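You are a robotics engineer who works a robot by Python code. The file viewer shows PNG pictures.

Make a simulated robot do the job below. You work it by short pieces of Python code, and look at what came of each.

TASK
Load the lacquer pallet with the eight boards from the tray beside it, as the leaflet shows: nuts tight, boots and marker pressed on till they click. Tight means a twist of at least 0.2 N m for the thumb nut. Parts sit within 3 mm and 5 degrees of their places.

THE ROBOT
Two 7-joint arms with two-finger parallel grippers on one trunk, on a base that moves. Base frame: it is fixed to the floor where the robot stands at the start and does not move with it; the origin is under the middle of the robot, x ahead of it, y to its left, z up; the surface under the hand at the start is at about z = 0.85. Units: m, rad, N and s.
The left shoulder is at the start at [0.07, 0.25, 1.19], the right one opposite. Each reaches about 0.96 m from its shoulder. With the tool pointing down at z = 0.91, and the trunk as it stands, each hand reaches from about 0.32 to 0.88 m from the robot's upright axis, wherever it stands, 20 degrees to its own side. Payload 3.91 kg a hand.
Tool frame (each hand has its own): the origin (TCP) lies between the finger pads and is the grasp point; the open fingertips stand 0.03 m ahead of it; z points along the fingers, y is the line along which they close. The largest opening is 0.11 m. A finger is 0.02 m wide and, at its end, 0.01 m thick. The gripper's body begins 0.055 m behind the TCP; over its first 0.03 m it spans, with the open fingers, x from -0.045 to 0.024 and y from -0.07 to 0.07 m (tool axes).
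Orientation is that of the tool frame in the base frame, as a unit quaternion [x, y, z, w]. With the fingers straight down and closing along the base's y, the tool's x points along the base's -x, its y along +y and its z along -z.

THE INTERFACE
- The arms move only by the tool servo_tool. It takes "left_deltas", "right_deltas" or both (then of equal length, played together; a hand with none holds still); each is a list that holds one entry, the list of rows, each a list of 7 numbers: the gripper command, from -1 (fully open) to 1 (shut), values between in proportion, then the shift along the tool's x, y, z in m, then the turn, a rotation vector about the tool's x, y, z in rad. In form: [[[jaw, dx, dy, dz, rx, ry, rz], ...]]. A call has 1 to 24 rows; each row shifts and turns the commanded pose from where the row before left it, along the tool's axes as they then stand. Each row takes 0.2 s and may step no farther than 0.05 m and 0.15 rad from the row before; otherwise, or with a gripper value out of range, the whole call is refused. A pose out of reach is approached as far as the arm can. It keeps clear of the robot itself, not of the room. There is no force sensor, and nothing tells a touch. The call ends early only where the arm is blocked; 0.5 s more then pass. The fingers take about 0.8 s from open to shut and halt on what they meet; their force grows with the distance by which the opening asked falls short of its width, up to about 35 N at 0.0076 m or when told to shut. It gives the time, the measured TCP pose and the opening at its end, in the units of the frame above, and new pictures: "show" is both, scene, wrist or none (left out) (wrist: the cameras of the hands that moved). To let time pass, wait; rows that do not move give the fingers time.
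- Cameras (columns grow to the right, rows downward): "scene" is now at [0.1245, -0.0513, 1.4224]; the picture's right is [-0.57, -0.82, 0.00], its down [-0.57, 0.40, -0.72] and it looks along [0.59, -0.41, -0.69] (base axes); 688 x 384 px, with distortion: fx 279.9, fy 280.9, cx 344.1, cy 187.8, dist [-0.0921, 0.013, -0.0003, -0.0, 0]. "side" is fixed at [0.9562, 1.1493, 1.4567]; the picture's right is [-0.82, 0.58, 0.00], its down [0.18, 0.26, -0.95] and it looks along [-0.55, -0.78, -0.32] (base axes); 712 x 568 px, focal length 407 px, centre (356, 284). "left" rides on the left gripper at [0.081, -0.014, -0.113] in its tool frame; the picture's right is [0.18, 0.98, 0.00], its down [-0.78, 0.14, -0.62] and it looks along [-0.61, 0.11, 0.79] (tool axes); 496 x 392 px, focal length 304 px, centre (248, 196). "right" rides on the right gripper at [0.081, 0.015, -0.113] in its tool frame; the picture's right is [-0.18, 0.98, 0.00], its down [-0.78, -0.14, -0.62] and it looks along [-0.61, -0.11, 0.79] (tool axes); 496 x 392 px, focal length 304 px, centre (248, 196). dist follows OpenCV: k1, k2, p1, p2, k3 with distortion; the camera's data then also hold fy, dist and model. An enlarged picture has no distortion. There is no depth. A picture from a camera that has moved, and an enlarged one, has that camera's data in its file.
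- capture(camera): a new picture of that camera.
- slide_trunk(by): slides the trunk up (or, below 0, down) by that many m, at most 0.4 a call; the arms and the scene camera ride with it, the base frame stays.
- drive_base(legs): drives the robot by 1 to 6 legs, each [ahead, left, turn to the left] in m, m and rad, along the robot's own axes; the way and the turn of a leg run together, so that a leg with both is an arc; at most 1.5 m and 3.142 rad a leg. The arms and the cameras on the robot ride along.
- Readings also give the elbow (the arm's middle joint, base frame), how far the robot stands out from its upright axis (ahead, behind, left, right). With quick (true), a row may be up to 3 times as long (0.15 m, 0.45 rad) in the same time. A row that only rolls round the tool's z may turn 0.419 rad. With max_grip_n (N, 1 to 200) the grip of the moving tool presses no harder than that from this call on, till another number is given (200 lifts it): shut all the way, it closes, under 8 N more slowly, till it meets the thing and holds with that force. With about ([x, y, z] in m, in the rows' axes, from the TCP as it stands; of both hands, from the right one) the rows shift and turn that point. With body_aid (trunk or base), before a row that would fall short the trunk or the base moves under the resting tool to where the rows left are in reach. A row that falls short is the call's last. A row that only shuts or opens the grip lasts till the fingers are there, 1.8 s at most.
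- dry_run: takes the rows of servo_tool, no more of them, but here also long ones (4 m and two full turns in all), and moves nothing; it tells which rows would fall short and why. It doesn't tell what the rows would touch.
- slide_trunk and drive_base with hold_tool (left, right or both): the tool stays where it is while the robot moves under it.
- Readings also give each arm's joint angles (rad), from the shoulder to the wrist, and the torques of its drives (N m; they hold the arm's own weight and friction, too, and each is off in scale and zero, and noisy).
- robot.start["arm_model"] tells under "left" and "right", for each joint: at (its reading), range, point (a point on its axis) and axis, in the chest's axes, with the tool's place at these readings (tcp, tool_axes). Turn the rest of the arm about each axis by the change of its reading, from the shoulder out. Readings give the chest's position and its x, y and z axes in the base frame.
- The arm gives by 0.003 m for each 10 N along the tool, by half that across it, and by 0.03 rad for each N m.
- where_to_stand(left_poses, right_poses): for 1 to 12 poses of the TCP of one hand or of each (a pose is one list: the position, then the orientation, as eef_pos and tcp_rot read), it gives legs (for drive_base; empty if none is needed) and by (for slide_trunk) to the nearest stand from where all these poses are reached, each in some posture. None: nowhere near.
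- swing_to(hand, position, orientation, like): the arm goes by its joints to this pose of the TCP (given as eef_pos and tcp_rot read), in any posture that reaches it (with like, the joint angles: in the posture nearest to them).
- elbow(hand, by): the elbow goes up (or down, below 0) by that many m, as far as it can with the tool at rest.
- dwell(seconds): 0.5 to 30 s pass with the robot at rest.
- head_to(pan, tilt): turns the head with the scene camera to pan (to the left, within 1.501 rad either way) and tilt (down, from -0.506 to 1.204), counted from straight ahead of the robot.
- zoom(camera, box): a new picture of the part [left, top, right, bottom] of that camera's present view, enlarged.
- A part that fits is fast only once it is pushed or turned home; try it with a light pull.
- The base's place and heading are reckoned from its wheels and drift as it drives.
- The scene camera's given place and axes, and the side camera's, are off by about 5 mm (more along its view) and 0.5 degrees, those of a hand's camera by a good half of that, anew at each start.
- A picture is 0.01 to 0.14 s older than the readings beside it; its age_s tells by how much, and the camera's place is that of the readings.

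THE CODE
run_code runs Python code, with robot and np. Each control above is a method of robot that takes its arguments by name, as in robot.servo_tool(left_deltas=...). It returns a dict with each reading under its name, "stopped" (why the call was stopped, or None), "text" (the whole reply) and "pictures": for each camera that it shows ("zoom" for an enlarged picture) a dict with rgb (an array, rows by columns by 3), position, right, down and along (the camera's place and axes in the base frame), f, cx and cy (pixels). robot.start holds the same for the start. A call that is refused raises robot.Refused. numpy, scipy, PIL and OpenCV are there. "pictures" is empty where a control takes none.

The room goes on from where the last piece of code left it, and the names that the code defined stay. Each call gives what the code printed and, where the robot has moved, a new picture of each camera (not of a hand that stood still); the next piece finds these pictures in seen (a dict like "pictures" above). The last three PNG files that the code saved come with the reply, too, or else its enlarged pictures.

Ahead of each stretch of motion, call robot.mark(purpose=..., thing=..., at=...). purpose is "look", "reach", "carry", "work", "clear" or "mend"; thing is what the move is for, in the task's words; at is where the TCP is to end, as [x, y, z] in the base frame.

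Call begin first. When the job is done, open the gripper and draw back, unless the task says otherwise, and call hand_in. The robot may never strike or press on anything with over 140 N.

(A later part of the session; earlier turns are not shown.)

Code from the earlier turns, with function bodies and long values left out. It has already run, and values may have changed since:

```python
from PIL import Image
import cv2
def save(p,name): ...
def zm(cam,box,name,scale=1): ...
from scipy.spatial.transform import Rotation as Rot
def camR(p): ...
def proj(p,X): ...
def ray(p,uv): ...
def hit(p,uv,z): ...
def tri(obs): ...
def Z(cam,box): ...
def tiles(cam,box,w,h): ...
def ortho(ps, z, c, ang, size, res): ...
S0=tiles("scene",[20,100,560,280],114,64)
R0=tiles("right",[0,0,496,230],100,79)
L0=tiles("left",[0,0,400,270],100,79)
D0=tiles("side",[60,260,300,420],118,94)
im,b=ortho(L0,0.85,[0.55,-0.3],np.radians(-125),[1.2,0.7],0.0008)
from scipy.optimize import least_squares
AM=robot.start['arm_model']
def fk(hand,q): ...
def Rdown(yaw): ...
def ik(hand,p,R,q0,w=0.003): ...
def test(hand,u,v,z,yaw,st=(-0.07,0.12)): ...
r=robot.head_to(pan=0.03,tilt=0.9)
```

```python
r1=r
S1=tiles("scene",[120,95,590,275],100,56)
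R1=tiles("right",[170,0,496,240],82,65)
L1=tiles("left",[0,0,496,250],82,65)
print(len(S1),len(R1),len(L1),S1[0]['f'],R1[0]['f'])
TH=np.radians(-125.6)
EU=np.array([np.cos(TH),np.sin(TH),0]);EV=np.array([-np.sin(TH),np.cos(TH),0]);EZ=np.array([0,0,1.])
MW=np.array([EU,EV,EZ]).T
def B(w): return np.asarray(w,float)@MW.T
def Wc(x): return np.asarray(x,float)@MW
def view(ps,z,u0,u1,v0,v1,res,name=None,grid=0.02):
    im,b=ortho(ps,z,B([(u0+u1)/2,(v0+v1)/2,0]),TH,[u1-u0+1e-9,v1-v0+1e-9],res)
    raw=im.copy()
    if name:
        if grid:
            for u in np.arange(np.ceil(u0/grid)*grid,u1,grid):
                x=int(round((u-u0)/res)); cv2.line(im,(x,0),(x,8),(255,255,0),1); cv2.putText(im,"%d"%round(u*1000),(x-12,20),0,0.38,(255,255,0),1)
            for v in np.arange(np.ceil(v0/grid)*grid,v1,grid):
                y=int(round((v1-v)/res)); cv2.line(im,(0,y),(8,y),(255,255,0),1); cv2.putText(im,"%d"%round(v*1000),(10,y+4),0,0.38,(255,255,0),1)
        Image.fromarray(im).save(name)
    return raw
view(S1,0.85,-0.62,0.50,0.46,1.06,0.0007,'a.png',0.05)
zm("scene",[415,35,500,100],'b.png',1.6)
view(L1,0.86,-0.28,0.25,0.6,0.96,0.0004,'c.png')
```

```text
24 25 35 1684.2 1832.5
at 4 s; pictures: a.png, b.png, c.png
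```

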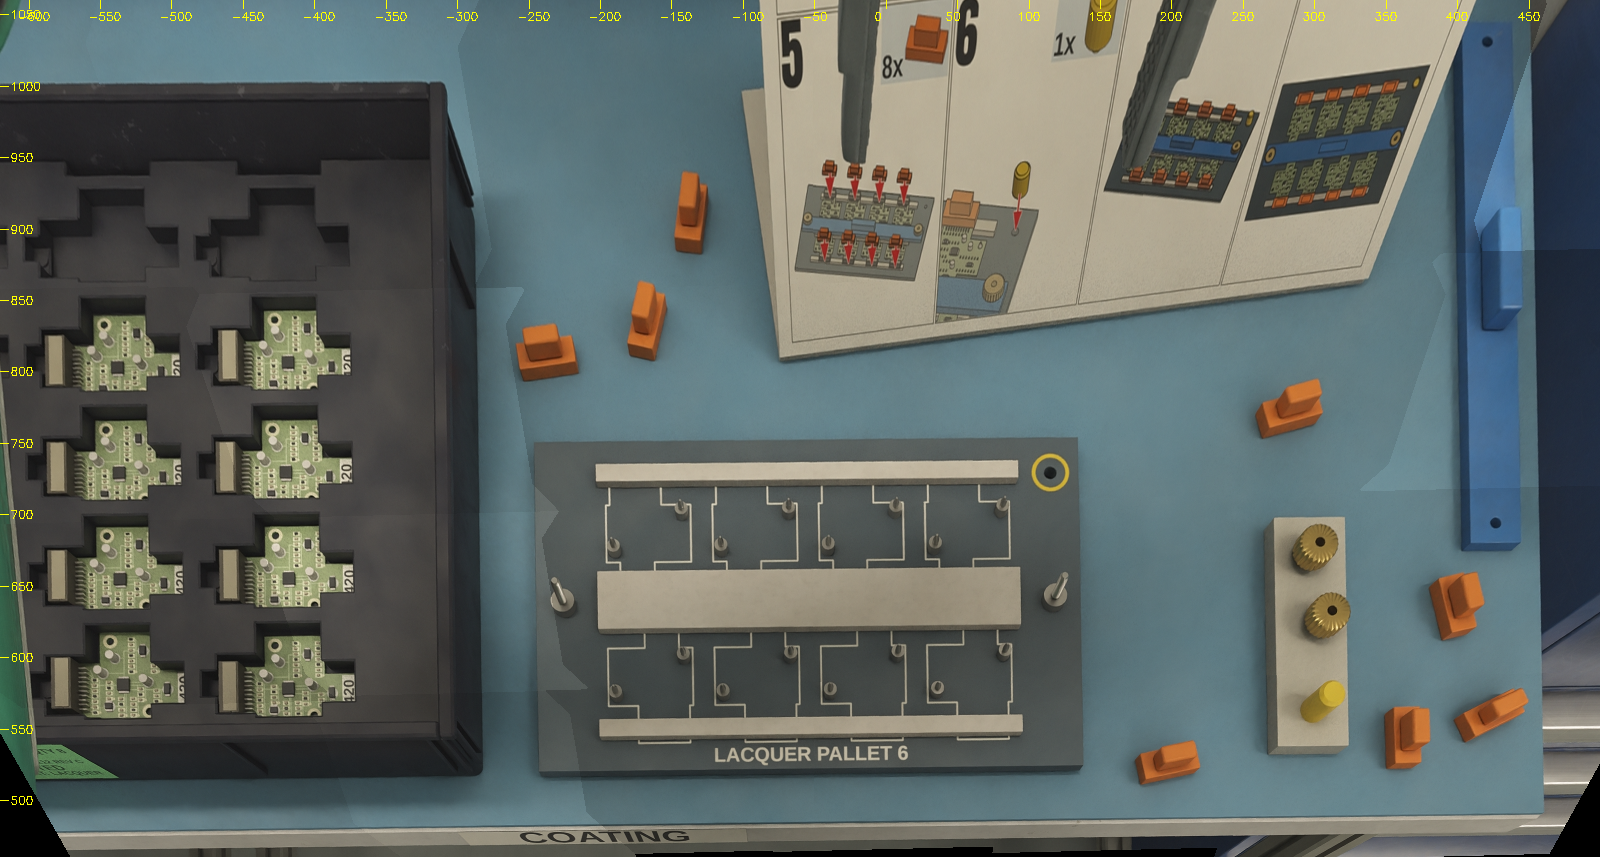

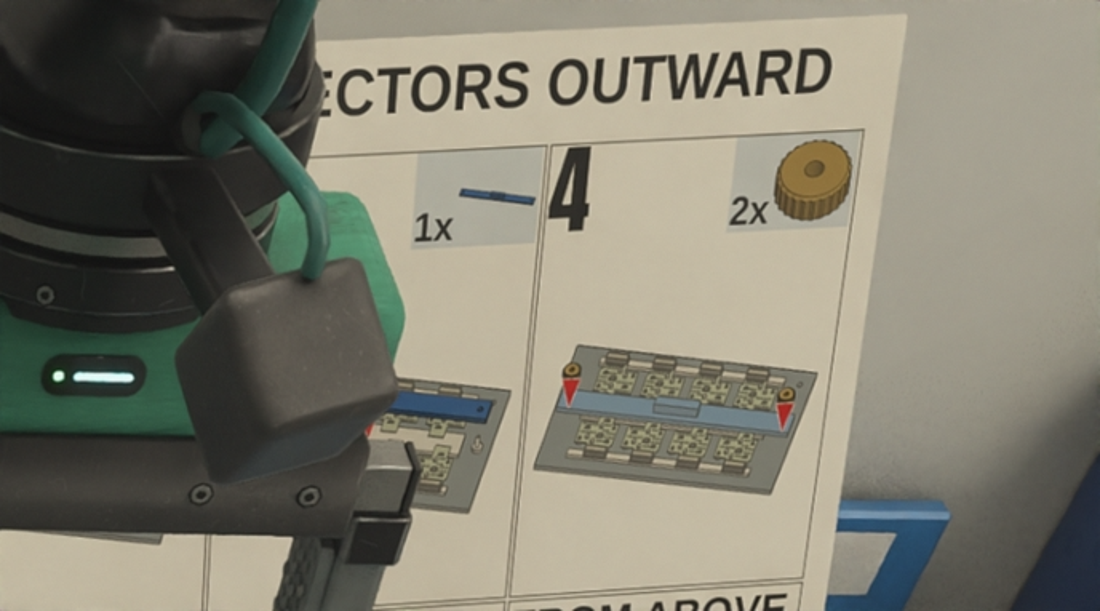

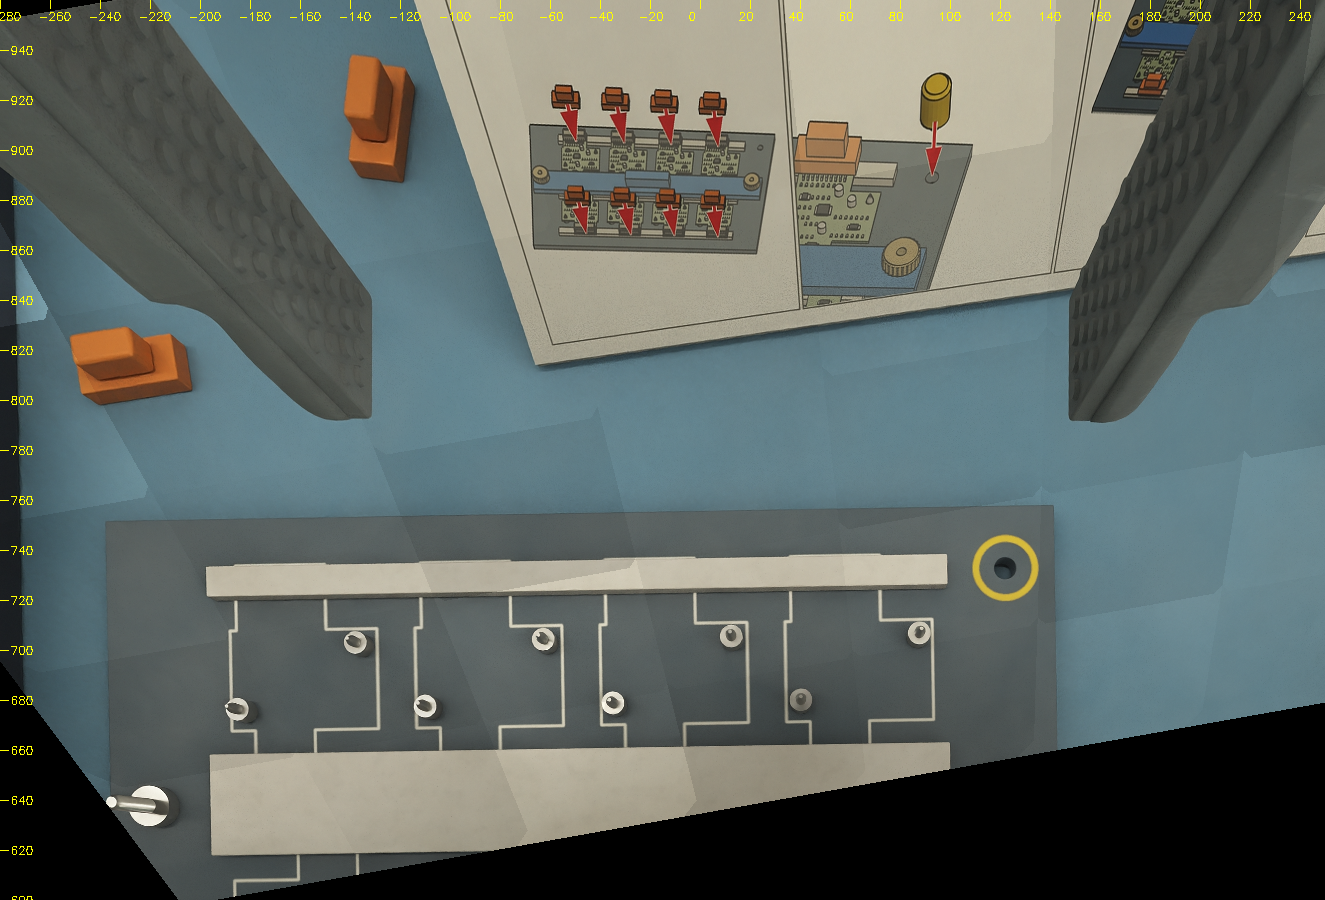

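```python
def tcp(r,hand): return np.array(r[hand+'_eef_pos']),Rot.from_quat(r[hand+'_tcp_rot']).as_matrix()
for h,ps in (('left',L1),('right',R1)):
    P,R=tcp(r1,h);p=ps[0]
    print(h,r1[h+'_eef_pos'],r1[h+'_tcp_rot'],R.T@(p['position']-P),'\n',R.T@camR(p),p['position'],p['right'],p['down'],p['along'])
def overlay(p,pts,name,scale=2,col=(255,0,0)):
    im=cv2.resize(p['rgb'],None,fx=scale,fy=scale,interpolation=cv2.INTER_CUBIC)
    for X in pts:
        uv=(proj(p,X)+0.5)*scale-0.5
        cv2.drawMarker(im,(int(round(uv[0])),int(round(uv[1]))),col,cv2.MARKER_CROSS,12,1)
    if name: Image.fromarray(im).save(name)
    return im
P,R=tcp(r1,'left')
pts=[P+R@np.array([x,s*y,z]) for x in(-0.01,0.01) for s in(-1,1) for y in (0.055,0.065) for z in (0.03,0.0)]
pa=Z('left',[60,110,160,189]);pb=Z('left',[320,145,420,224])
overlay(pa,pts,'a.png');overlay(pb,pts,'b.png')
```

```text
left [0.5469, -0.423, 1.1029] [0.307, 0.952, 0.001, -0.001] [ 0.0814 -0.0138 -0.1109] 
 [[ 0.1779 -0.7751 -0.6062]
 [ 0.9841  0.1399  0.1099]
 [-0.0004 -0.6161  0.7877]] [ 0.4729 -0.3869  1.214 ] [0.4306 0.9026 0.0021] [ 0.7116 -0.3408  0.6143] [ 0.5552 -0.263  -0.789 ]
right [0.2128, -0.6526, 1.152] [0.307, 0.952, 0.001, -0.001] [ 0.0826  0.0149 -0.112 ] 
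 [[-0.1789 -0.775  -0.606 ]
 [ 0.9839 -0.1407 -0.1105]
 [ 0.0004 -0.616   0.7877]] [ 0.1546 -0.5925  1.2642] [0.72   0.694  0.0004] [ 0.5476 -0.5686  0.6139] [ 0.4263 -0.4418 -0.7894]
at 4 s; pictures: a.png, b.png
```

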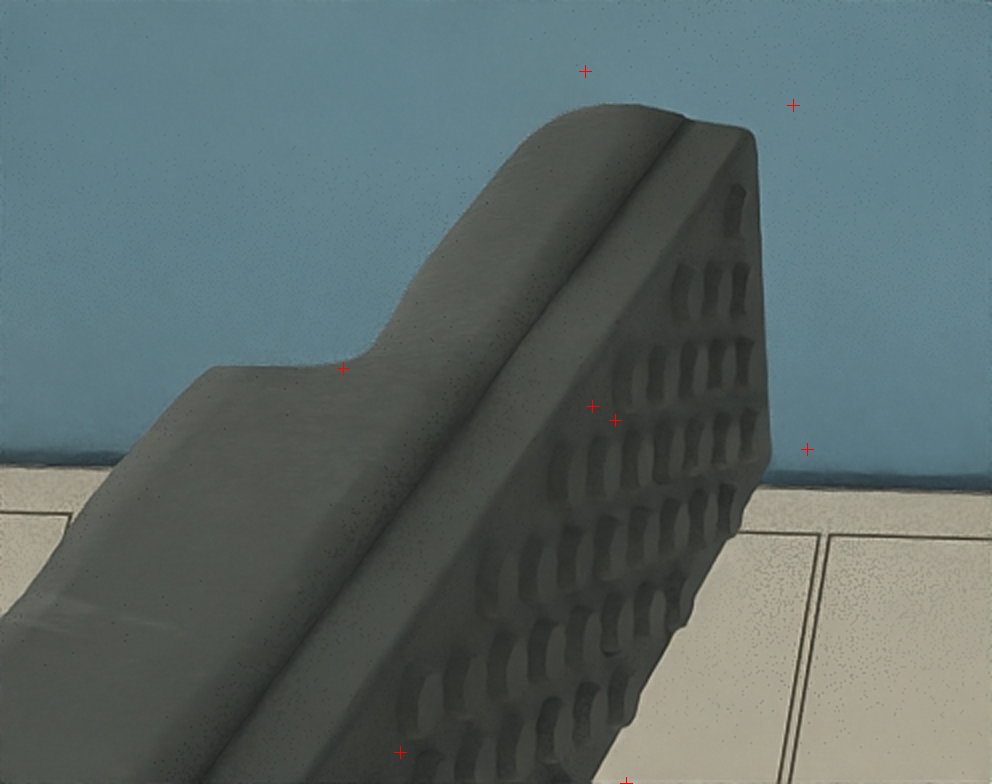

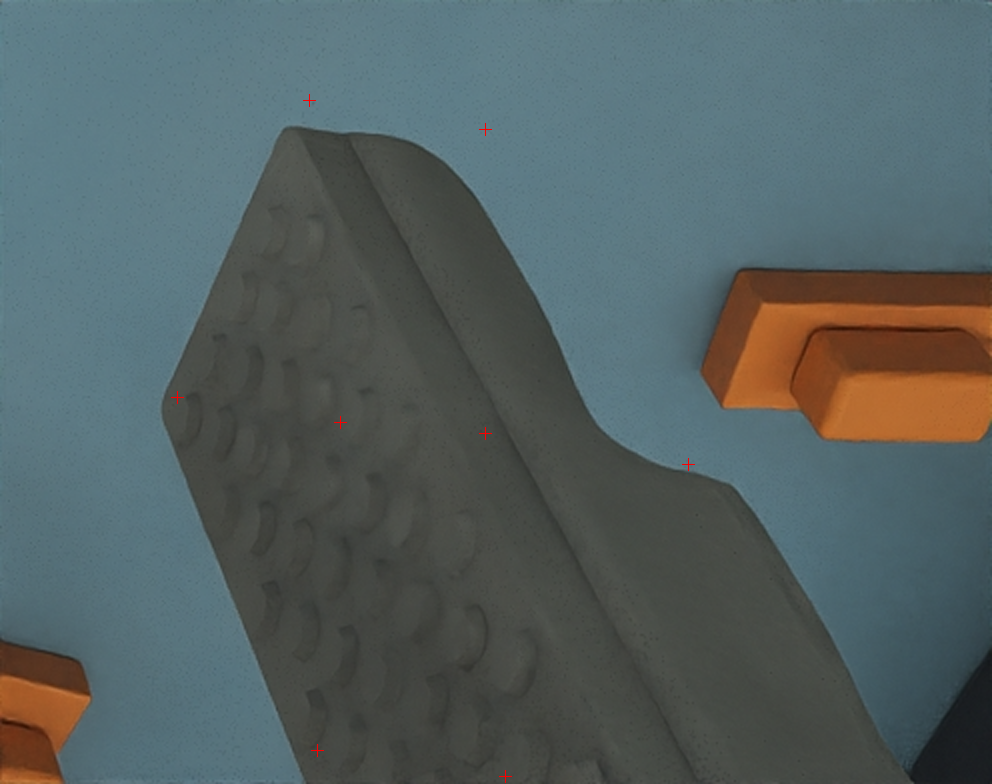

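```python
for h,a,b in (('left',L0,L1),('right',R0,R1)):
    for rr,p in ((robot.start,robot.start['pictures'][h]),(robot.start,a[0]),(robot.start,a[-1]),(r1,b[0]),(r1,b[-1]),(r1,seen[h])):
        P,R=tcp(rr,h); print(h,P,p['position'],R.T@(p['position']-P),p['along'])
print({k:v for k,v in seen['scene'].items() if k!='rgb'})
print({k:v for k,v in r1['pictures']['scene'].items() if k!='rgb'})
c=robot.capture(camera='left');print(c.keys(),c['text'])
def chest(r): 
    return np.array(r['chest position']),np.array(r['chest axes'])
for rr in (robot.start,r1):
  for h in('left','right'):
    C,A=chest(rr);P,R,_,_=fk(h,np.array(rr[h+'_joint angles']));print(h,C+A.T@P,C+A@P,rr[h+'_eef_pos'])
```

```text
left [ 0.5711 -0.0902  1.1017] [ 0.4908 -0.1048  1.2146] [ 0.0805 -0.0141 -0.1128] [ 0.6046  0.1113 -0.7886]
left [ 0.5711 -0.0902  1.1017] [ 0.4908 -0.1048  1.2146] [ 0.0805 -0.0141 -0.1128] [ 0.6046  0.1113 -0.7886]
left [ 0.5711 -0.0902  1.1017] [ 0.4908 -0.1048  1.2146] [ 0.0805 -0.0141 -0.1128] [ 0.6046  0.1113 -0.7886]
left [ 0.5469 -0.423   1.1029] [ 0.4729 -0.3869  1.214 ] [ 0.0814 -0.0138 -0.1109] [ 0.5552 -0.263  -0.789 ]
left [ 0.5469 -0.423   1.1029] [ 0.4729 -0.3869  1.214 ] [ 0.0814 -0.0138 -0.1109] [ 0.5552 -0.263  -0.789 ]
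left [ 0.5469 -0.423   1.1029] [ 0.4729 -0.3869  1.214 ] [ 0.0814 -0.0138 -0.1109] [ 0.5552 -0.263  -0.789 ]
right [ 0.4357 -0.4724  1.1513] [ 0.352  -0.4574  1.2646] [ 0.084   0.0151 -0.1131] [ 0.6053 -0.1088 -0.7886]
right [ 0.4357 -0.4724  1.1513] [ 0.352  -0.4574  1.2646] [ 0.084   0.0151 -0.1131] [ 0.6053 -0.1088 -0.7886]
right [ 0.4357 -0.4724  1.1513] [ 0.352  -0.4574  1.2646] [ 0.084   0.0151 -0.1131] [ 0.6053 -0.1088 -0.7886]
right [ 0.2128 -0.6526  1.152 ] [ 0.1546 -0.5925  1.2642] [ 0.0826  0.0149 -0.112 ] [ 0.4263 -0.4418 -0.7894]
right [ 0.2128 -0.6526  1.152 ] [ 0.1546 -0.5925  1.2642] [ 0.0826  0.0149 -0.112 ] [ 0.4263 -0.4418 -0.7894]
right [ 0.2128 -0.6526  1.152 ] [ 0.1546 -0.5925  1.2642] [ 0.0826  0.0149 -0.112 ] [ 0.4263 -0.4418 -0.7894]
{'position': array([ 0.2432, -0.0924,  1.4116]), 'right': array([-0.5611, -0.8278, -0.0021]), 'down': array([-0.6489,  0.4414, -0.6198]), 'along': array([ 0.5139, -0.3464, -0.7848]), 'f': 279.9, 'cx': 344.1, 'cy': 187.8, 'fy': 280.9, 'dist': array([-0.0921,  0.013 , -0.0003, -0.    ,  0.    ]), 'model': 'radial', 'age_s': 0.079}
{'position': array([ 0.2432, -0.0924,  1.4116]), 'right': array([-0.5611, -0.8278, -0.0021]), 'down': array([-0.6489,  0.4414, -0.6198]), 'along': array([ 0.5139, -0.3464, -0.7848]), 'f': 279.9, 'cx': 344.1, 'cy': 187.8, 'fy': 280.9, 'dist': array([-0.0921,  0.013 , -0.0003, -0.    ,  0.    ]), 'model': 'radial', 'age_s': 0.079}
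dict_keys(['stopped', 'text', 'taken', 'pictures']) taken
left [ 0.5678 -0.0896  1.1032] [ 0.5684 -0.0899  1.1073] [0.5711, -0.0902, 1.1017]
right [ 0.4313 -0.4704  1.1529] [ 0.4315 -0.4705  1.1577] [0.4357, -0.4724, 1.1513]
left [ 0.544  -0.4184  1.1052] [0.6461 0.2401 1.1085] [0.5469, -0.423, 1.1029]
right [ 0.2106 -0.6483  1.1548] [ 0.7582 -0.1489  1.1595] [0.2128, -0.6526, 1.152]
at 4 s; pictures: none, as the robot has not moved
```

```python
view(S1,0.85,-0.25,0.15,0.51,0.77,0.00025,'a.png',0.01)
view(L1,0.86,-0.06,0.15,0.65,0.77,0.000125,'b.png',0.01)
zm("scene",[165,112,255,162],'c.png',2)
```

```text
at 4 s; pictures: a.png, b.png, c.png
```

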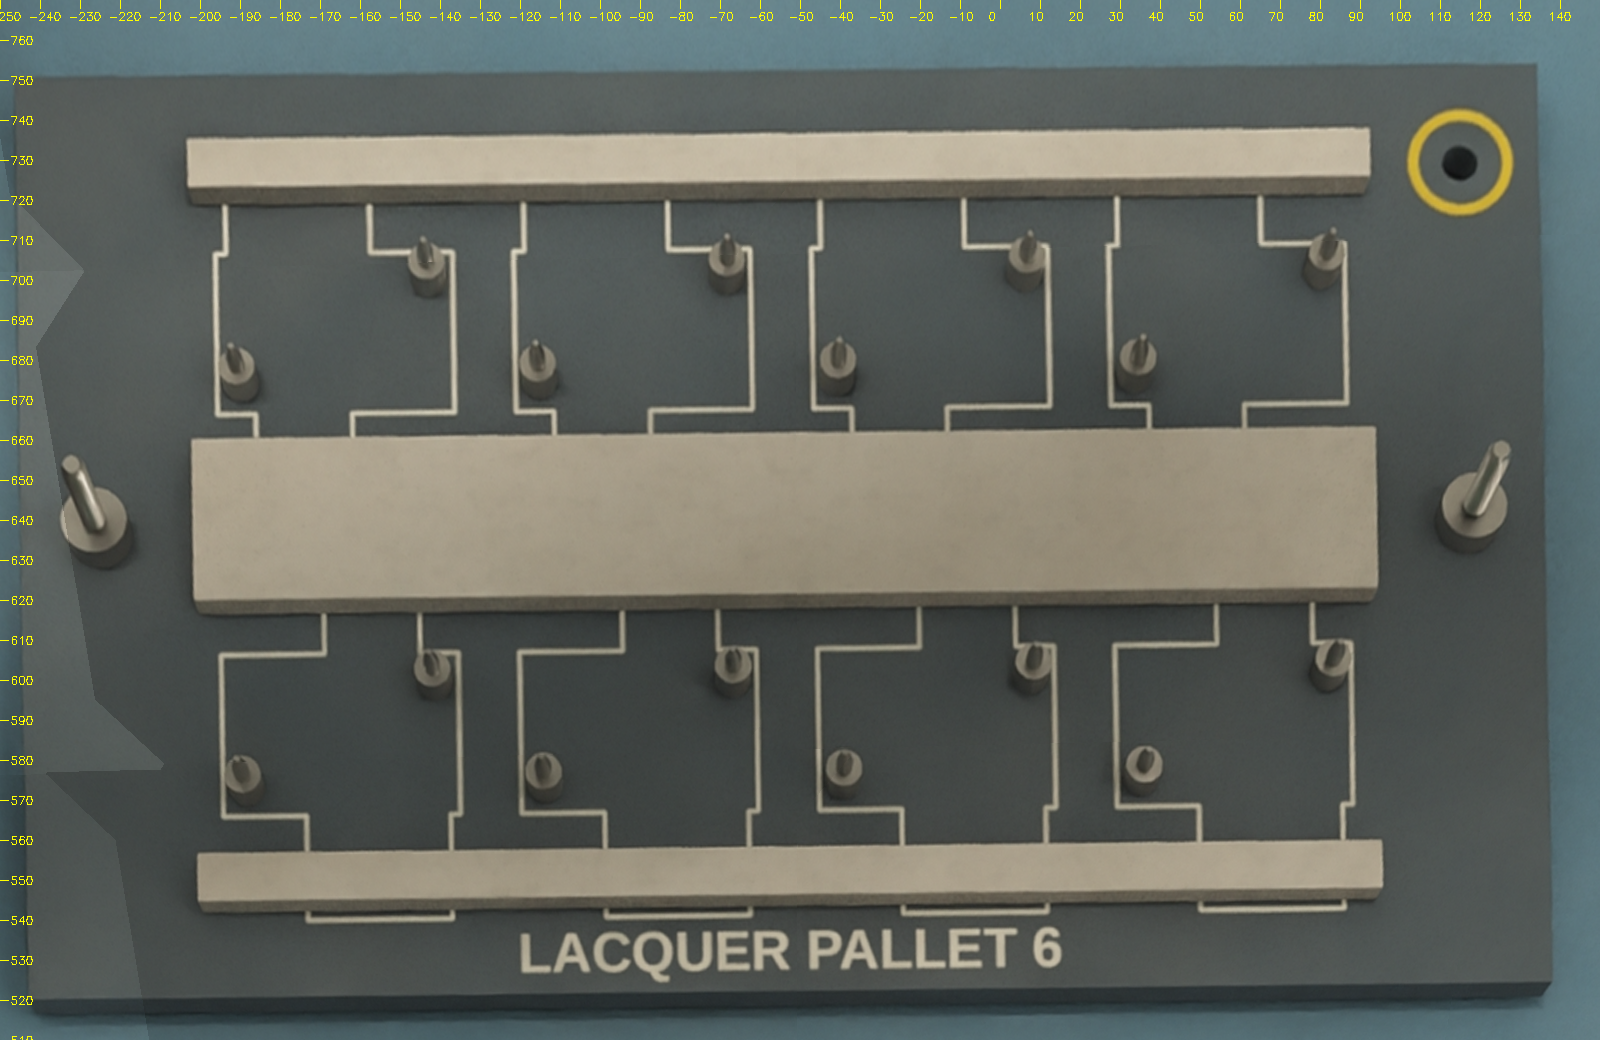

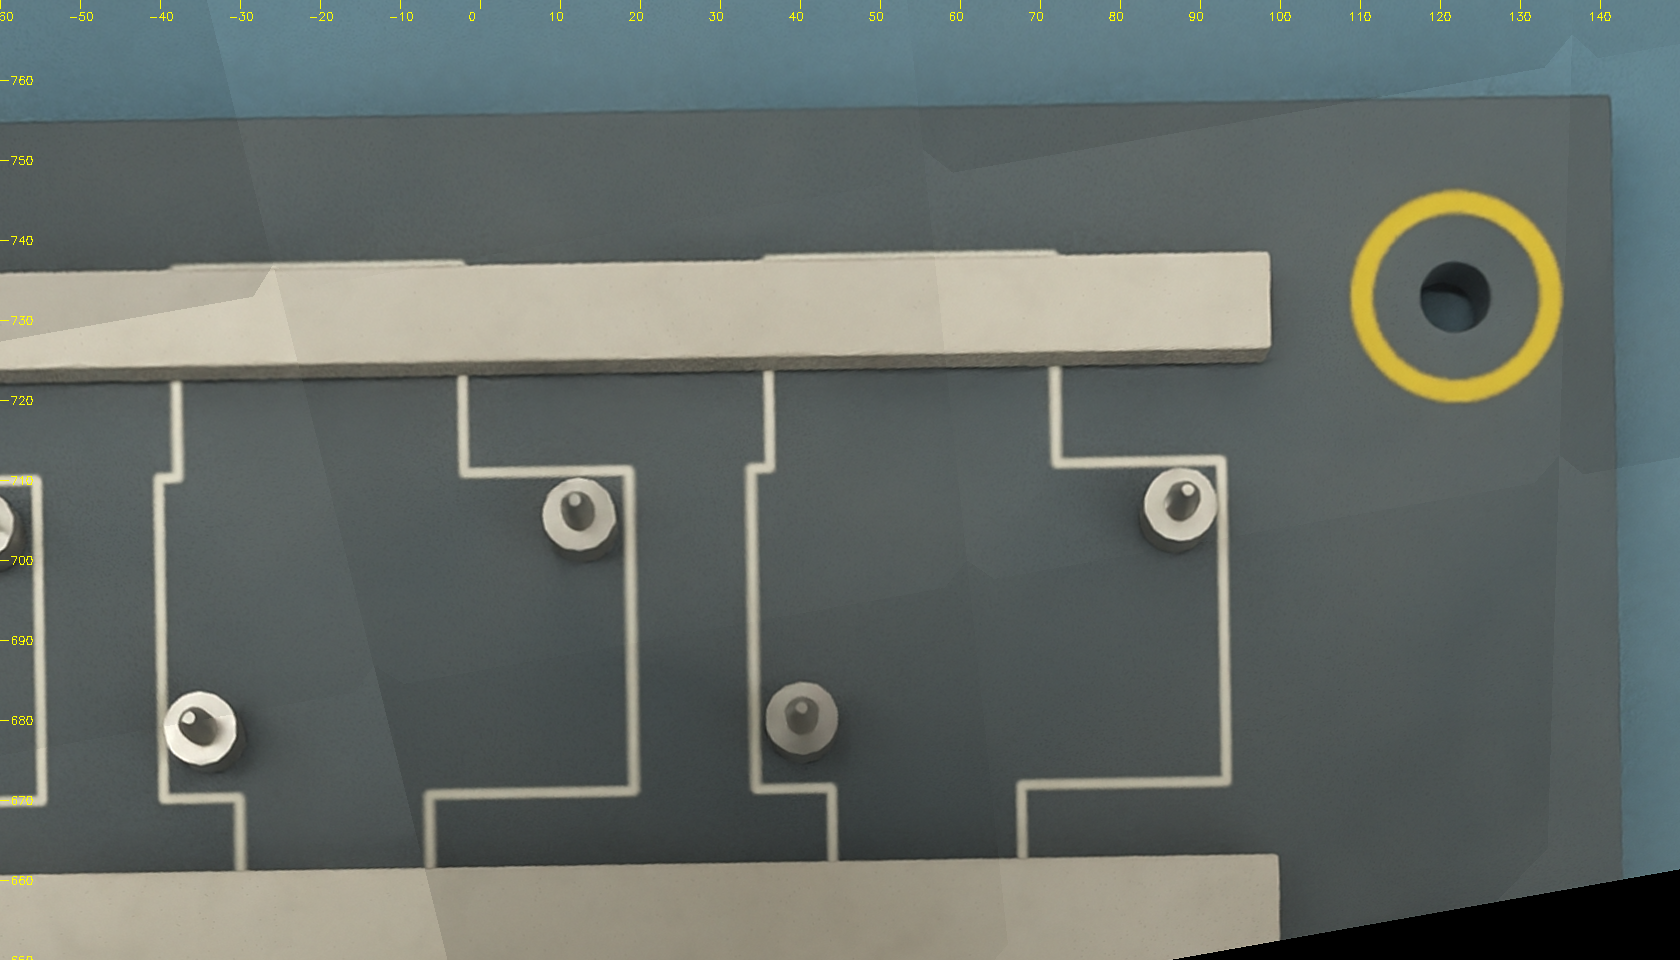

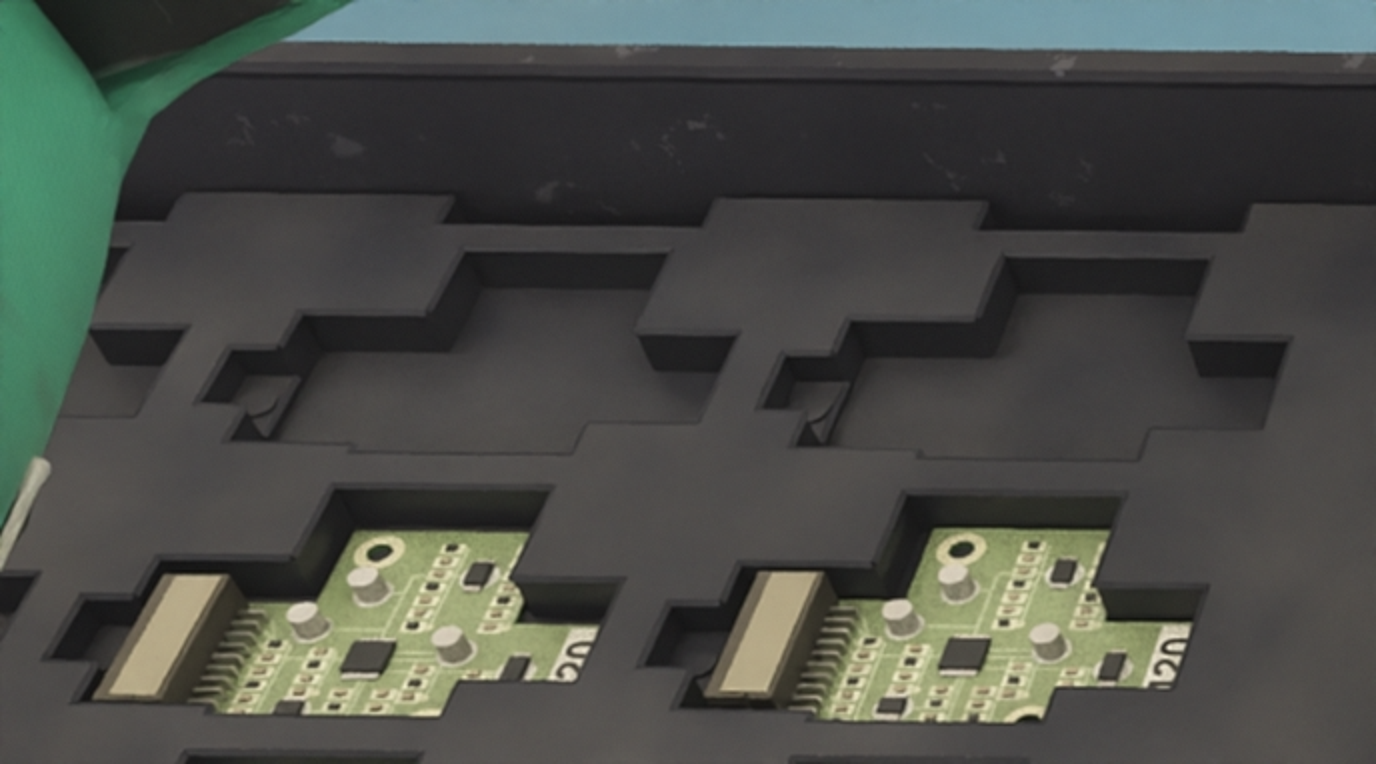

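```python
VIEWS={}
def addview(name,cam,ps,epoch=1): VIEWS[name]=dict(cam=cam,ps=ps,epoch=epoch,pos=ps[0]['position'].copy(),R=camR(ps[0]),obs={},d=np.zeros(6))
for n,c,ps,e in (('S0','scene',S0,0),('R0','right',R0,0),('L0','left',L0,0),('D0','side',D0,0),('S1','scene',S1,1),('R1','right',R1,1),('L1','left',L1,1)): addview(n,c,ps,e)
CAL={c:np.zeros(6) for c in('scene','left','right','side')}; EP=np.zeros(3)
def cpose(pos,R,cal,d=None,ep=None):
    pos2=pos+R@cal[:3];R2=R@Rot.from_rotvec(cal[3:]).as_matrix()
    if d is not None: pos2=pos2+d[:3];R2=Rot.from_rotvec(d[3:]).as_matrix()@R2
    if ep is not None:
        Q=Rot.from_euler('z',ep[2]).as_matrix();pos2=Q@pos2+[ep[0],ep[1],0];R2=Q@R2
    return pos2,R2
def vpose(v,own=True): return cpose(v['pos'],v['R'],CAL[v['cam']],v['d'] if own else None,EP if v['epoch']==0 else None)
def withpose(p,pos,R):
    q=dict(p);q['position']=pos;q['right'],q['down'],q['along']=R.T;return q
def VP(name,own=True):
    v=VIEWS[name];pos,R=vpose(v,own);return [withpose(p,pos,R) for p in v['ps']]
# pallet frame: origin centre of top face
PAL=np.array([-0.051,0.639,0.856,np.radians(0.7),0,0])
def palRT(pal=None):
    pal=PAL if pal is None else pal
    return MW@Rot.from_euler('zxy',pal[3:6]).as_matrix(),B(pal[:3])
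def PB(x,pal=None):
    R,t=palRT(pal);return np.asarray(x,float)@R.T+t
def BP(X):
    R,t=palRT();return (np.asarray(X,float)-t)@R
CORN=np.array([[-27.5,70.4],[-29.5,70.4],[-29.5,30.4],[-20,30.4],[3.8,30.4],[29.5,30.4],[29.5,70.4],[8.2,70.4]])/1000; PITCH=0.0746
def slotpt(k,xy,pitch=None):
    pitch=PITCH if pitch is None else pitch
    xy=np.asarray(xy,float);s=1 if k<4 else -1
    o=np.zeros(xy.shape[:-1]+(3,));o[...,0]=(k%4-1.5)*pitch+s*xy[...,0];o[...,1]=s*xy[...,1];return o
def outline(k):
    c=CORN;pl=np.array([[c[0,0],0.096],c[0],c[1],c[2],c[3],[c[3,0],0.012],[c[4,0],0.012],c[4],c[5],c[6],c[7],[c[7,0],0.096]])
    return slotpt(k,pl)
def synth(c,half,res):
    n=[int(round(2*h/res))+1 for h in half];ss=4;im=np.zeros((n[1]*ss,n[0]*ss),np.uint8)
    for k in range(8):
        o=outline(k)
        for a,b in zip(o[:-1],o[1:]):
            lo=np.minimum(a,b)[:2]-0.0006;hi=np.maximum(a,b)[:2]+0.0006
            x0,x1=[int(round(((x-c[0]+half[0])/res+0.5)*ss)) for x in(lo[0],hi[0])];y0,y1=[int(round(((c[1]+half[1]-y)/res+0.5)*ss)) for y in(hi[1],lo[1])]
            im[max(y0,0):max(y1,0),max(x0,0):max(x1,0)]=255
    return cv2.resize(im,(n[0],n[1]),interpolation=cv2.INTER_AREA)
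def patch(ps,O,ex,ey,half,res):
    n=[int(round(2*h/res))+1 for h in half]
    uu,vv=np.meshgrid(np.arange(n[0])*res-half[0],half[1]-np.arange(n[1])*res)
    X=O+uu[...,None]*ex+vv[...,None]*ey
    out=np.zeros((n[1],n[0],3),np.uint8);best=np.zeros((n[1],n[0]))
    cs=np.array([X[0,0],X[0,-1],X[-1,0],X[-1,-1]])
    for p in ps:
        h,w=p['rgb'].shape[:2];c=proj(p,cs)
        if ((cs-p['position'])@p['along']).min()>0 and (c[:,0].max()<0 or c[:,0].min()>w or c[:,1].max()<0 or c[:,1].min()>h): continue
        uv=proj(p,X).astype(np.float32)
        m=np.minimum(np.minimum(uv[...,0],w-1-uv[...,0]),np.minimum(uv[...,1],h-1-uv[...,1]))
        if m.min()>3: return cv2.remap(p['rgb'],uv[...,0],uv[...,1],cv2.INTER_CUBIC)
        if m.max()<=0: continue
        im=cv2.remap(p['rgb'],uv[...,0],uv[...,1],cv2.INTER_CUBIC);k=m>best;out[k]=im[k];best[k]=m[k]
    return out
def gray(im): return cv2.cvtColor(im,cv2.COLOR_RGB2GRAY).astype(np.float32)
def match(im,t):
    s=cv2.matchTemplate(im.astype(np.float32),t.astype(np.float32),cv2.TM_CCOEFF_NORMED);s=np.nan_to_num(s);y,x=np.unravel_index(s.argmax(),s.shape)
    if x in(0,s.shape[1]-1) or y in(0,s.shape[0]-1): return np.zeros(2),0
    dx=(s[y,x-1]-s[y,x+1])/(2*(s[y,x-1]-2*s[y,x]+s[y,x+1])-1e-12);dy=(s[y-1,x]-s[y+1,x])/(2*(s[y-1,x]-2*s[y,x]+s[y+1,x])-1e-12)
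    return np.array([x+dx-(s.shape[1]-1)/2,-(y+dy-(s.shape[0]-1)/2)]),float(s[y,x])
def nrm(v,X):
    pos,R=vpose(v);c=(X-pos)@R;return c[:2]/c[2]
def detect(name,search=0.004,coarse=True,thr=0.88):
    v=VIEWS[name];ps=VP(name);R,t=palRT();off=np.zeros(2)
    if coarse:
        g=gray(patch(ps,t,R[:,0],R[:,1],(0.17,0.10),0.0005));g=np.clip(cv2.morphologyEx(g,cv2.MORPH_TOPHAT,np.ones((6,6))),0,50)
        o,sc=match(cv2.GaussianBlur(g,(0,0),2),cv2.GaussianBlur(synth([0,0],(0.15,0.08),0.0005).astype(np.float32),(0,0),2));off=o*0.0005
    for key in [k for k in v['obs'] if k[0]=='c']: del v['obs'][key]
    n=0
    for k in range(8):
        for j in (0,2,3,4,5,6,7):
            c=slotpt(k,CORN[j]);O=PB(c+[off[0],off[1],0]);h=0.004
            if (O-ps[0]['position'])@ps[0]['along']<0.05: continue
            im=patch(ps,O,R[:,0],R[:,1],(h+search,h+search),0.0001)
            if im.max()==0: continue
            o,sc=match(gray(im),cv2.GaussianBlur(synth(c,(h,h),0.0001).astype(np.float32),(0,0),2.0))
            if sc>thr: v['obs'][('c',k,j)]=nrm(v,O+R[:,:2]@o*0.0001);n+=1
    print(name,'offset',off*1000,'corners',n)
for n in VIEWS: detect(n)
```

```text
S0 offset [ 0.4491 -4.1075] corners 45
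R0 offset [ 5.9979 -4.3163] corners 35
L0 offset [7.206  4.6379] corners 13
D0 offset [12.0355  5.962 ] corners 0
S1 offset [-3.0575 -5.268 ] corners 46
R1 offset [-0.8782 -2.5799] corners 1
L1 offset [3.295  1.4442] corners 28
at 4 s; pictures: none, as the robot has not moved
```

```python
def sheet(ims,name,cols=2):
    h=max(i.shape[0] for i in ims);w=max(i.shape[1] for i in ims);rows=int(np.ceil(len(ims)/cols))
    o=np.zeros((rows*h,cols*w,3),np.uint8)
    for n,i in enumerate(ims): o[n//cols*h:n//cols*h+i.shape[0],n%cols*w:n%cols*w+i.shape[1]]=i
    if name: Image.fromarray(o).save(name)
    return o
def gain(im,g=1.8): return np.clip(im.astype(float)*g,0,255).astype(np.uint8)
MOUNT={'left':np.array([0.081,-0.0145,-0.113]),'right':np.array([0.0815,0.0145,-0.113])}
def mountR(h):
    s=1 if h=='left' else -1
    M=np.array([[0.1784*s,-0.7751,-0.6061],[0.9840,0.1403*s,0.1102*s],[0,-0.6161,0.7877]]);u,_,vt=np.linalg.svd(M);return u@vt
def handpose(h,p):
    R=camR(p)@mountR(h).T;return p['position']-R@MOUNT[h],R
# pad faces rectified in tool coordinates (x to the right, z up), nominal mount
FP={'left':L1,'right':R1+[Z('right',[90,140,172,205]),Z('right',[90,170,172,235])]}
ims=[]
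for h in('left','right'):
    P,R=handpose(h,FP[h][0])
    for s in(-1,1):
        im=gain(patch(FP[h],P+R@[0,s*0.055,0.02],R[:,0],R[:,2],(0.02,0.02),0.0001),1.7)
        for x in(100,300): cv2.drawMarker(im,(x,100),(255,0,0),cv2.MARKER_CROSS,14,1)
        ims.append(im)
sheet(ims,'a.png')
SC={'left':[Z('left',[30,220,112,285]),Z('left',[110,225,192,290]),Z('left',[310,250,392,315]),Z('left',[385,255,467,320])],
    'right':[Z('right',[20,250,102,315]),Z('right',[92,240,174,305]),Z('right',[296,215,378,280]),Z('right',[390,205,472,270])]}
sheet([gain(p['rgb']) for p in SC['left']],'b.png');sheet([gain(p['rgb']) for p in SC['right']],'c.png');print(SC['left'][0]['rgb'].shape)
```

```text
(392, 496, 3)
at 4 s; pictures: a.png, b.png, c.png
```

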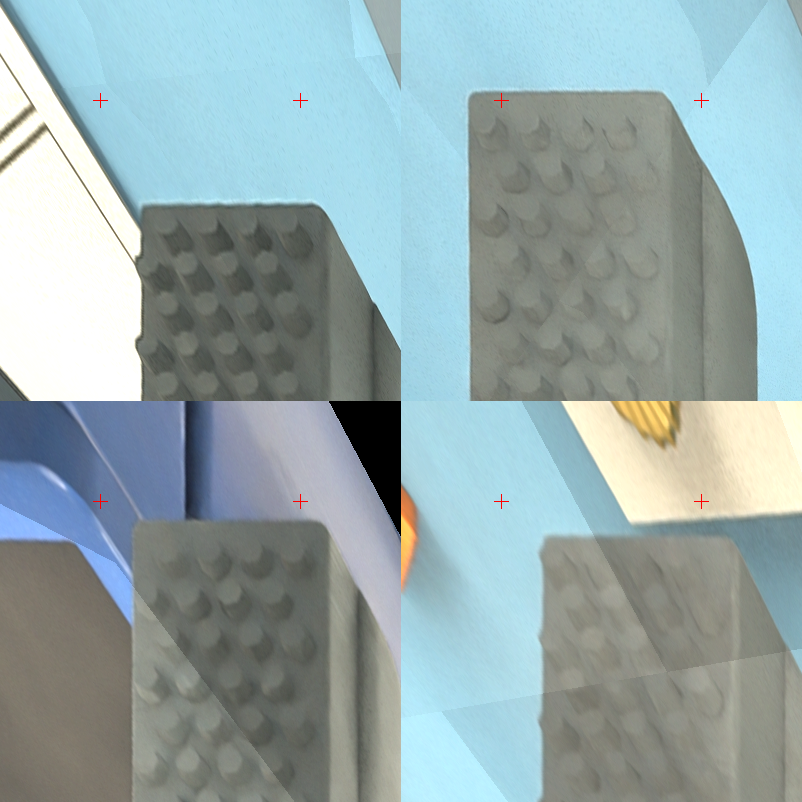

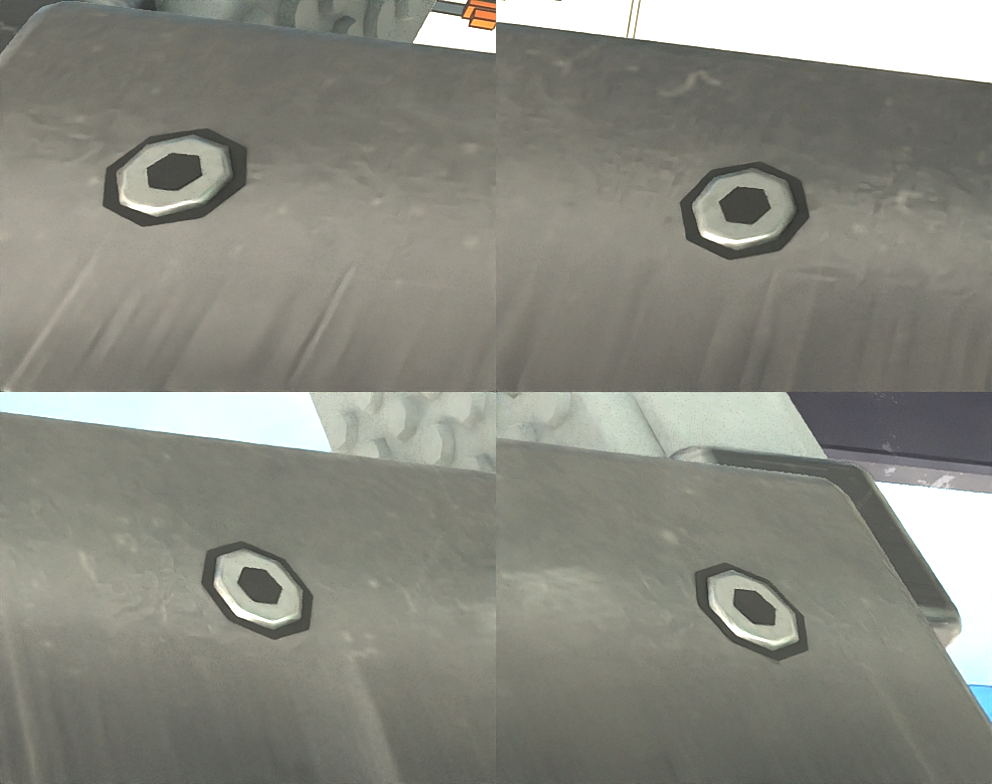

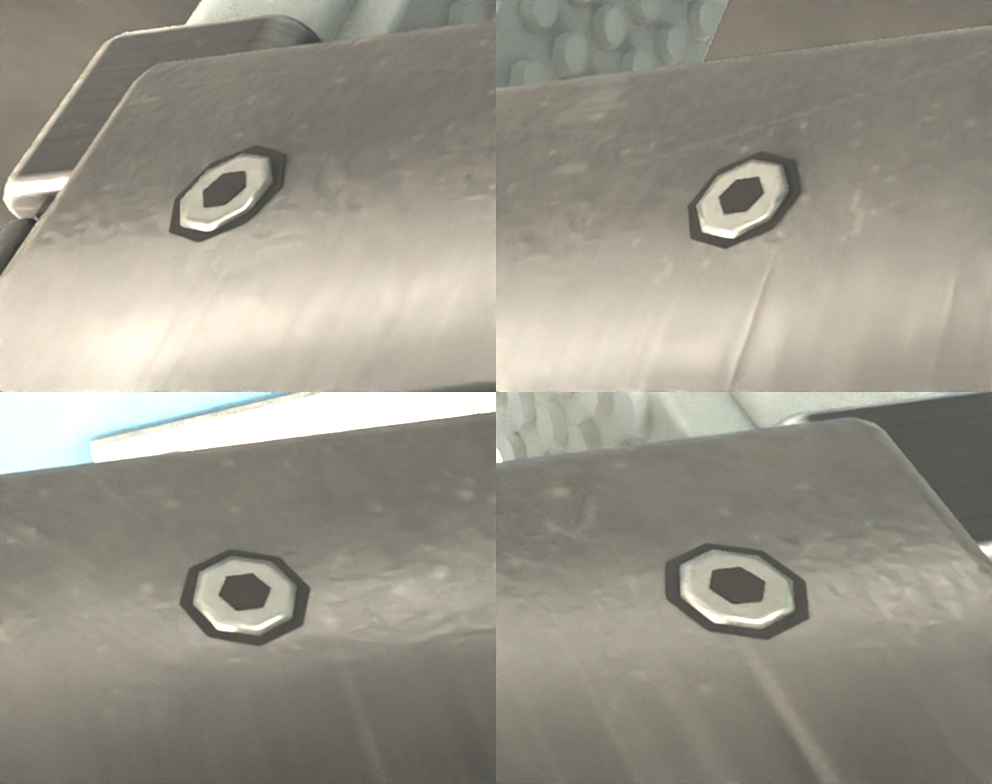

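```python
GOBS=[]  # (hand, kind, normalised coords)
def ncoord(p,X): c=(X-p['position'])@camR(p);return c[:2]/c[2]
for h,s,bk,fr,tp in (('left',-1,142,328,205),('left',1,69,269,92),('right',-1,133,330,120),('right',1,142,337,136)):
    p=FP[h][0];P,R=handpose(h,p)
    for sx,px in((-1,bk),(1,fr)):
        GOBS.append((h,('pad',sx,s),ncoord(p,P+R@[(px-200)*1e-4,s*0.055,0.02+(200-tp)*1e-4])))
for h,uvs in (('left',[(174,172),(248,206),(260,193),(258,215)]),('right',[(224,189),(245,195),(245,199),(241,193)])):
    for i,(p,uv) in enumerate(zip(SC[h],uvs)): GOBS.append((h,('screw',i),np.array([(uv[0]-p['cx'])/p['f'],(uv[1]-p['cy'])/p['f']])))
GG=np.array([0.0098,0.0555,0.030,0.024,0.057,0.03,-0.06]);GG0=GG.copy()
FREE={}   # free 3D points (base frame)
CORN0=CORN.copy()
def gpt(kind,G):
    if kind[0]=='pad': return np.array([kind[1]*G[0],kind[2]*G[1],G[2]])
    i=kind[1];return np.array([G[3],[-G[4],-G[5],G[5],G[4]][i],G[6]])
def BA(verbose=True,dsig=(0.00015,0.0004)):
    global PAL,CORN,PITCH,EP,GG
    names=[n for n in VIEWS if VIEWS[n]['obs']];cams=list(CAL);fk_=list(FREE)
    x0=np.r_[np.concatenate([CAL[c] for c in cams]),EP,PAL,CORN.ravel(),PITCH,GG,np.concatenate([VIEWS[n]['d'] for n in names]),np.array([FREE[k] for k in fk_]).ravel()]
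    pre={}
    for n in names:
        o=VIEWS[n]['obs'];ks=[k for k in o if k[0]=='c'];fs=[k for k in o if k[0]!='c']
        pre[n]=(np.array([k[1] for k in ks],int),np.array([k[2] for k in ks],int),np.array([o[k] for k in ks+fs]),[fk_.index(k) for k in fs])
    def unpack(x):
        i=0;out=[]
        for n in (6*len(cams),3,6,16,1,7,6*len(names),3*len(fk_)): out.append(x[i:i+n]);i+=n
        return out
    def res(x,rep=False):
        cal,ep,pal,co,pi,G,d,fr=unpack(x);cal=dict(zip(cams,cal.reshape(-1,6)));co=co.reshape(8,2);d=d.reshape(-1,6);fr=fr.reshape(-1,3);out=[]
        Rp,tp=palRT(pal)
        for n,dd in zip(names,d):
            v=VIEWS[n];ks,js,ob,fi=pre[n];s=np.where(ks<4,1,-1)
            X=np.c_[(ks%4-1.5)*pi[0]+s*co[js,0],s*co[js,1],0*s]@Rp.T+tp
            if fi: X=np.r_[X,fr[fi]]
            pos,R=cpose(v['pos'],v['R'],cal[v['cam']],dd,ep if v['epoch']==0 else None);c=(X-pos)@R
            e=(c[:,:2]/c[:,2:]-ob);out.append(e.ravel()/0.0004)
            if rep: print(n,len(ob),'rms mm %.3f'%(np.sqrt((e**2).mean())*c[:,2].mean()*1000),'d',dd[:3]*1000,np.degrees(dd[3:]))
            out.append(np.r_[dd[:3]/dsig[0],dd[3:]/dsig[1]])
        ge=[]
        for h,kind,ob in GOBS:
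            pos,R=cpose(MOUNT[h],mountR(h),cal[h]);c=(gpt(kind,G)-pos)@R;ge.append(c[:2]/c[2]-ob);out.append(ge[-1]/(0.001 if kind[0]=='pad' else 0.0005))
        if rep: print('gripper res',np.abs(ge).max(1)*1000)
        for c in cams: out.append(cal[c]/(np.r_[[0.003]*3,[0.005]*3] if c in('left','right') else np.r_[[0.006]*3,[0.009]*3]))
        out+= [ep/0.02,pal[4:]/0.001,(co-CORN0).ravel()/0.002,(G-GG0)/np.array([0.0004,0.0005,0.0003,0.01,0.02,0.02,0.02])]
        return np.concatenate(out)
    r=least_squares(res,x0,loss='soft_l1',f_scale=2,x_scale=1e-3)
    cal,EP,PAL,co,pi,GG,d,fr=[a.copy() for a in unpack(r.x)];CORN=co.reshape(8,2);PITCH=pi[0]
    for c,a in zip(cams,cal.reshape(-1,6)): CAL[c]=a
    for n,a in zip(names,d.reshape(-1,6)): VIEWS[n]['d']=a
    for k,a in zip(fk_,fr.reshape(-1,3)): FREE[k]=a
    if verbose:
        res(r.x,True);sd=unpack(np.sqrt(np.diag(np.linalg.pinv(r.jac.T@r.jac))))
        for c,s in zip(cams,sd[0].reshape(-1,6)): print(c,CAL[c][:3]*1000,np.degrees(CAL[c][3:]),'sd',s[:3]*1000,np.degrees(s[3:]))
        print('EP',EP,'PAL',PAL[:3]*1000,np.degrees(PAL[3:]),'sd',sd[2]*1000,'pitch',PITCH*1000,sd[4]*1000,'\nG',GG*1000)
VIEWS['R1']['obs']={}
BA();print(CORN*1000)
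```

```text
S0 45 rms mm 0.089 d [-0.1762  0.0247  0.0336] [ 0.0019  0.0239 -0.0211]
R0 35 rms mm 0.053 d [ 0.2505 -0.0543 -0.1763] [-0.0221 -0.0149  0.0006]
L0 13 rms mm 0.045 d [-0.0408  0.0288 -0.0181] [ 0.0066  0.0032 -0.0118]
S1 46 rms mm 0.078 d [ 0.1671 -0.0197 -0.0487] [-0.0004 -0.0258  0.019 ]
L1 28 rms mm 0.048 d [-0.1671  0.0198  0.2343] [ 0.0073  0.008  -0.0023]
gripper res [1.1969 1.2484 0.6297 0.2949 0.7986 0.2864 1.1594 0.6375 0.2945 0.2324 0.0665 0.4517 0.255  0.443  0.4006 0.2736]
scene [ 1.4306 -1.9037 -6.3301] [ 0.1402  0.2833 -0.2422] sd [1.0654 1.117  0.9376] [0.0866 0.0876 0.0434]
left [ 1.8505 -1.3002  0.458 ] [0.2777 0.0958 0.1215] sd [0.11   0.3324 1.0556] [0.0936 0.039  0.0268]
right [0.6002 1.4191 1.9295] [-0.0592 -0.0896 -0.0287] sd [0.1299 0.322  1.0473] [0.08   0.0429 0.0257]
side [-0. -0. -0.] [0. 0. 0.] sd [6. 6. 6.] [0.5157 0.5157 0.5157]
EP [-0.0009 -0.0016  0.0098] PAL [-49.243  637.1178 857.5419] [ 0.8831 -0.0607 -0.0157] sd [0.2978 0.6223 1.1815 0.7043 0.9905 0.7269] pitch 74.30658909500595 [0.0873] 
G [  9.8982  55.7673  29.9245  22.7384  46.2622  25.4073 -63.7954]
[[-27.2865  70.3553]
 [-29.5     70.4   ]
 [-29.5427  30.1059]
 [-20.0436  30.101 ]
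 [  3.8881  30.099 ]
 [ 29.5163  30.109 ]
 [ 29.5333  70.3726]
 [  8.9042  70.3548]]
at 4 s; pictures: none, as the robot has not moved
```

```python
X0=B(PAL[:3]);TH+=PAL[3];PAL[3]=0
EU=np.array([np.cos(TH),np.sin(TH),0]);EV=np.array([-np.sin(TH),np.cos(TH),0]);MW=np.array([EU,EV,EZ]).T;PAL[:3]=Wc(X0);print(PAL,np.degrees(TH))
def hsweep(pa,pb,c,half,zs,res=0.0001):
    sc=[]
    for z in zs:
        a=gray(patch(pa,B([c[0],c[1],z]),EU,EV,half,res));b=gray(patch(pb,B([c[0],c[1],z]),EU,EV,(half[0]+0.0015,half[1]+0.0015),res))
        o,s=match(b,a);sc.append((z,round(s,3),(o*res*1000).round(2)))
    return sc
def views(names,z,u0,u1,v0,v1,res,name,grid=0.01,cols=2,g=1.0):
    ims=[]
    for n in names:
        ps=VP(n) if isinstance(n,str) else n
        im=gain(patch(ps,B([(u0+u1)/2,(v0+v1)/2,z]),EU,EV,((u1-u0)/2,(v1-v0)/2),res),g)
        for u in np.arange(np.ceil(u0/grid)*grid,u1,grid):
            x=int(round((u-u0)/res)); cv2.line(im,(x,0),(x,8),(255,255,0),1); cv2.putText(im,"%d"%round(u*1000),(x-14,20),0,0.38,(255,255,0),1)
        for v in np.arange(np.ceil(v0/grid)*grid,v1,grid):
            y=int(round((v1-v)/res)); cv2.line(im,(0,y),(8,y),(255,255,0),1); cv2.putText(im,"%d"%round(v*1000),(10,y+4),0,0.38,(255,255,0),1)
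        ims.append(im)
    return sheet(ims,name,cols)
views(['S1','L0','S0','D0'],0.875,-0.46,-0.34,0.61,0.70,0.00015,'a.png',g=1.5)
```

```text
[-0.0394  0.6378  0.8575  0.     -0.0011 -0.0003] -124.71693325458047
at 4 s; pictures: a.png
```

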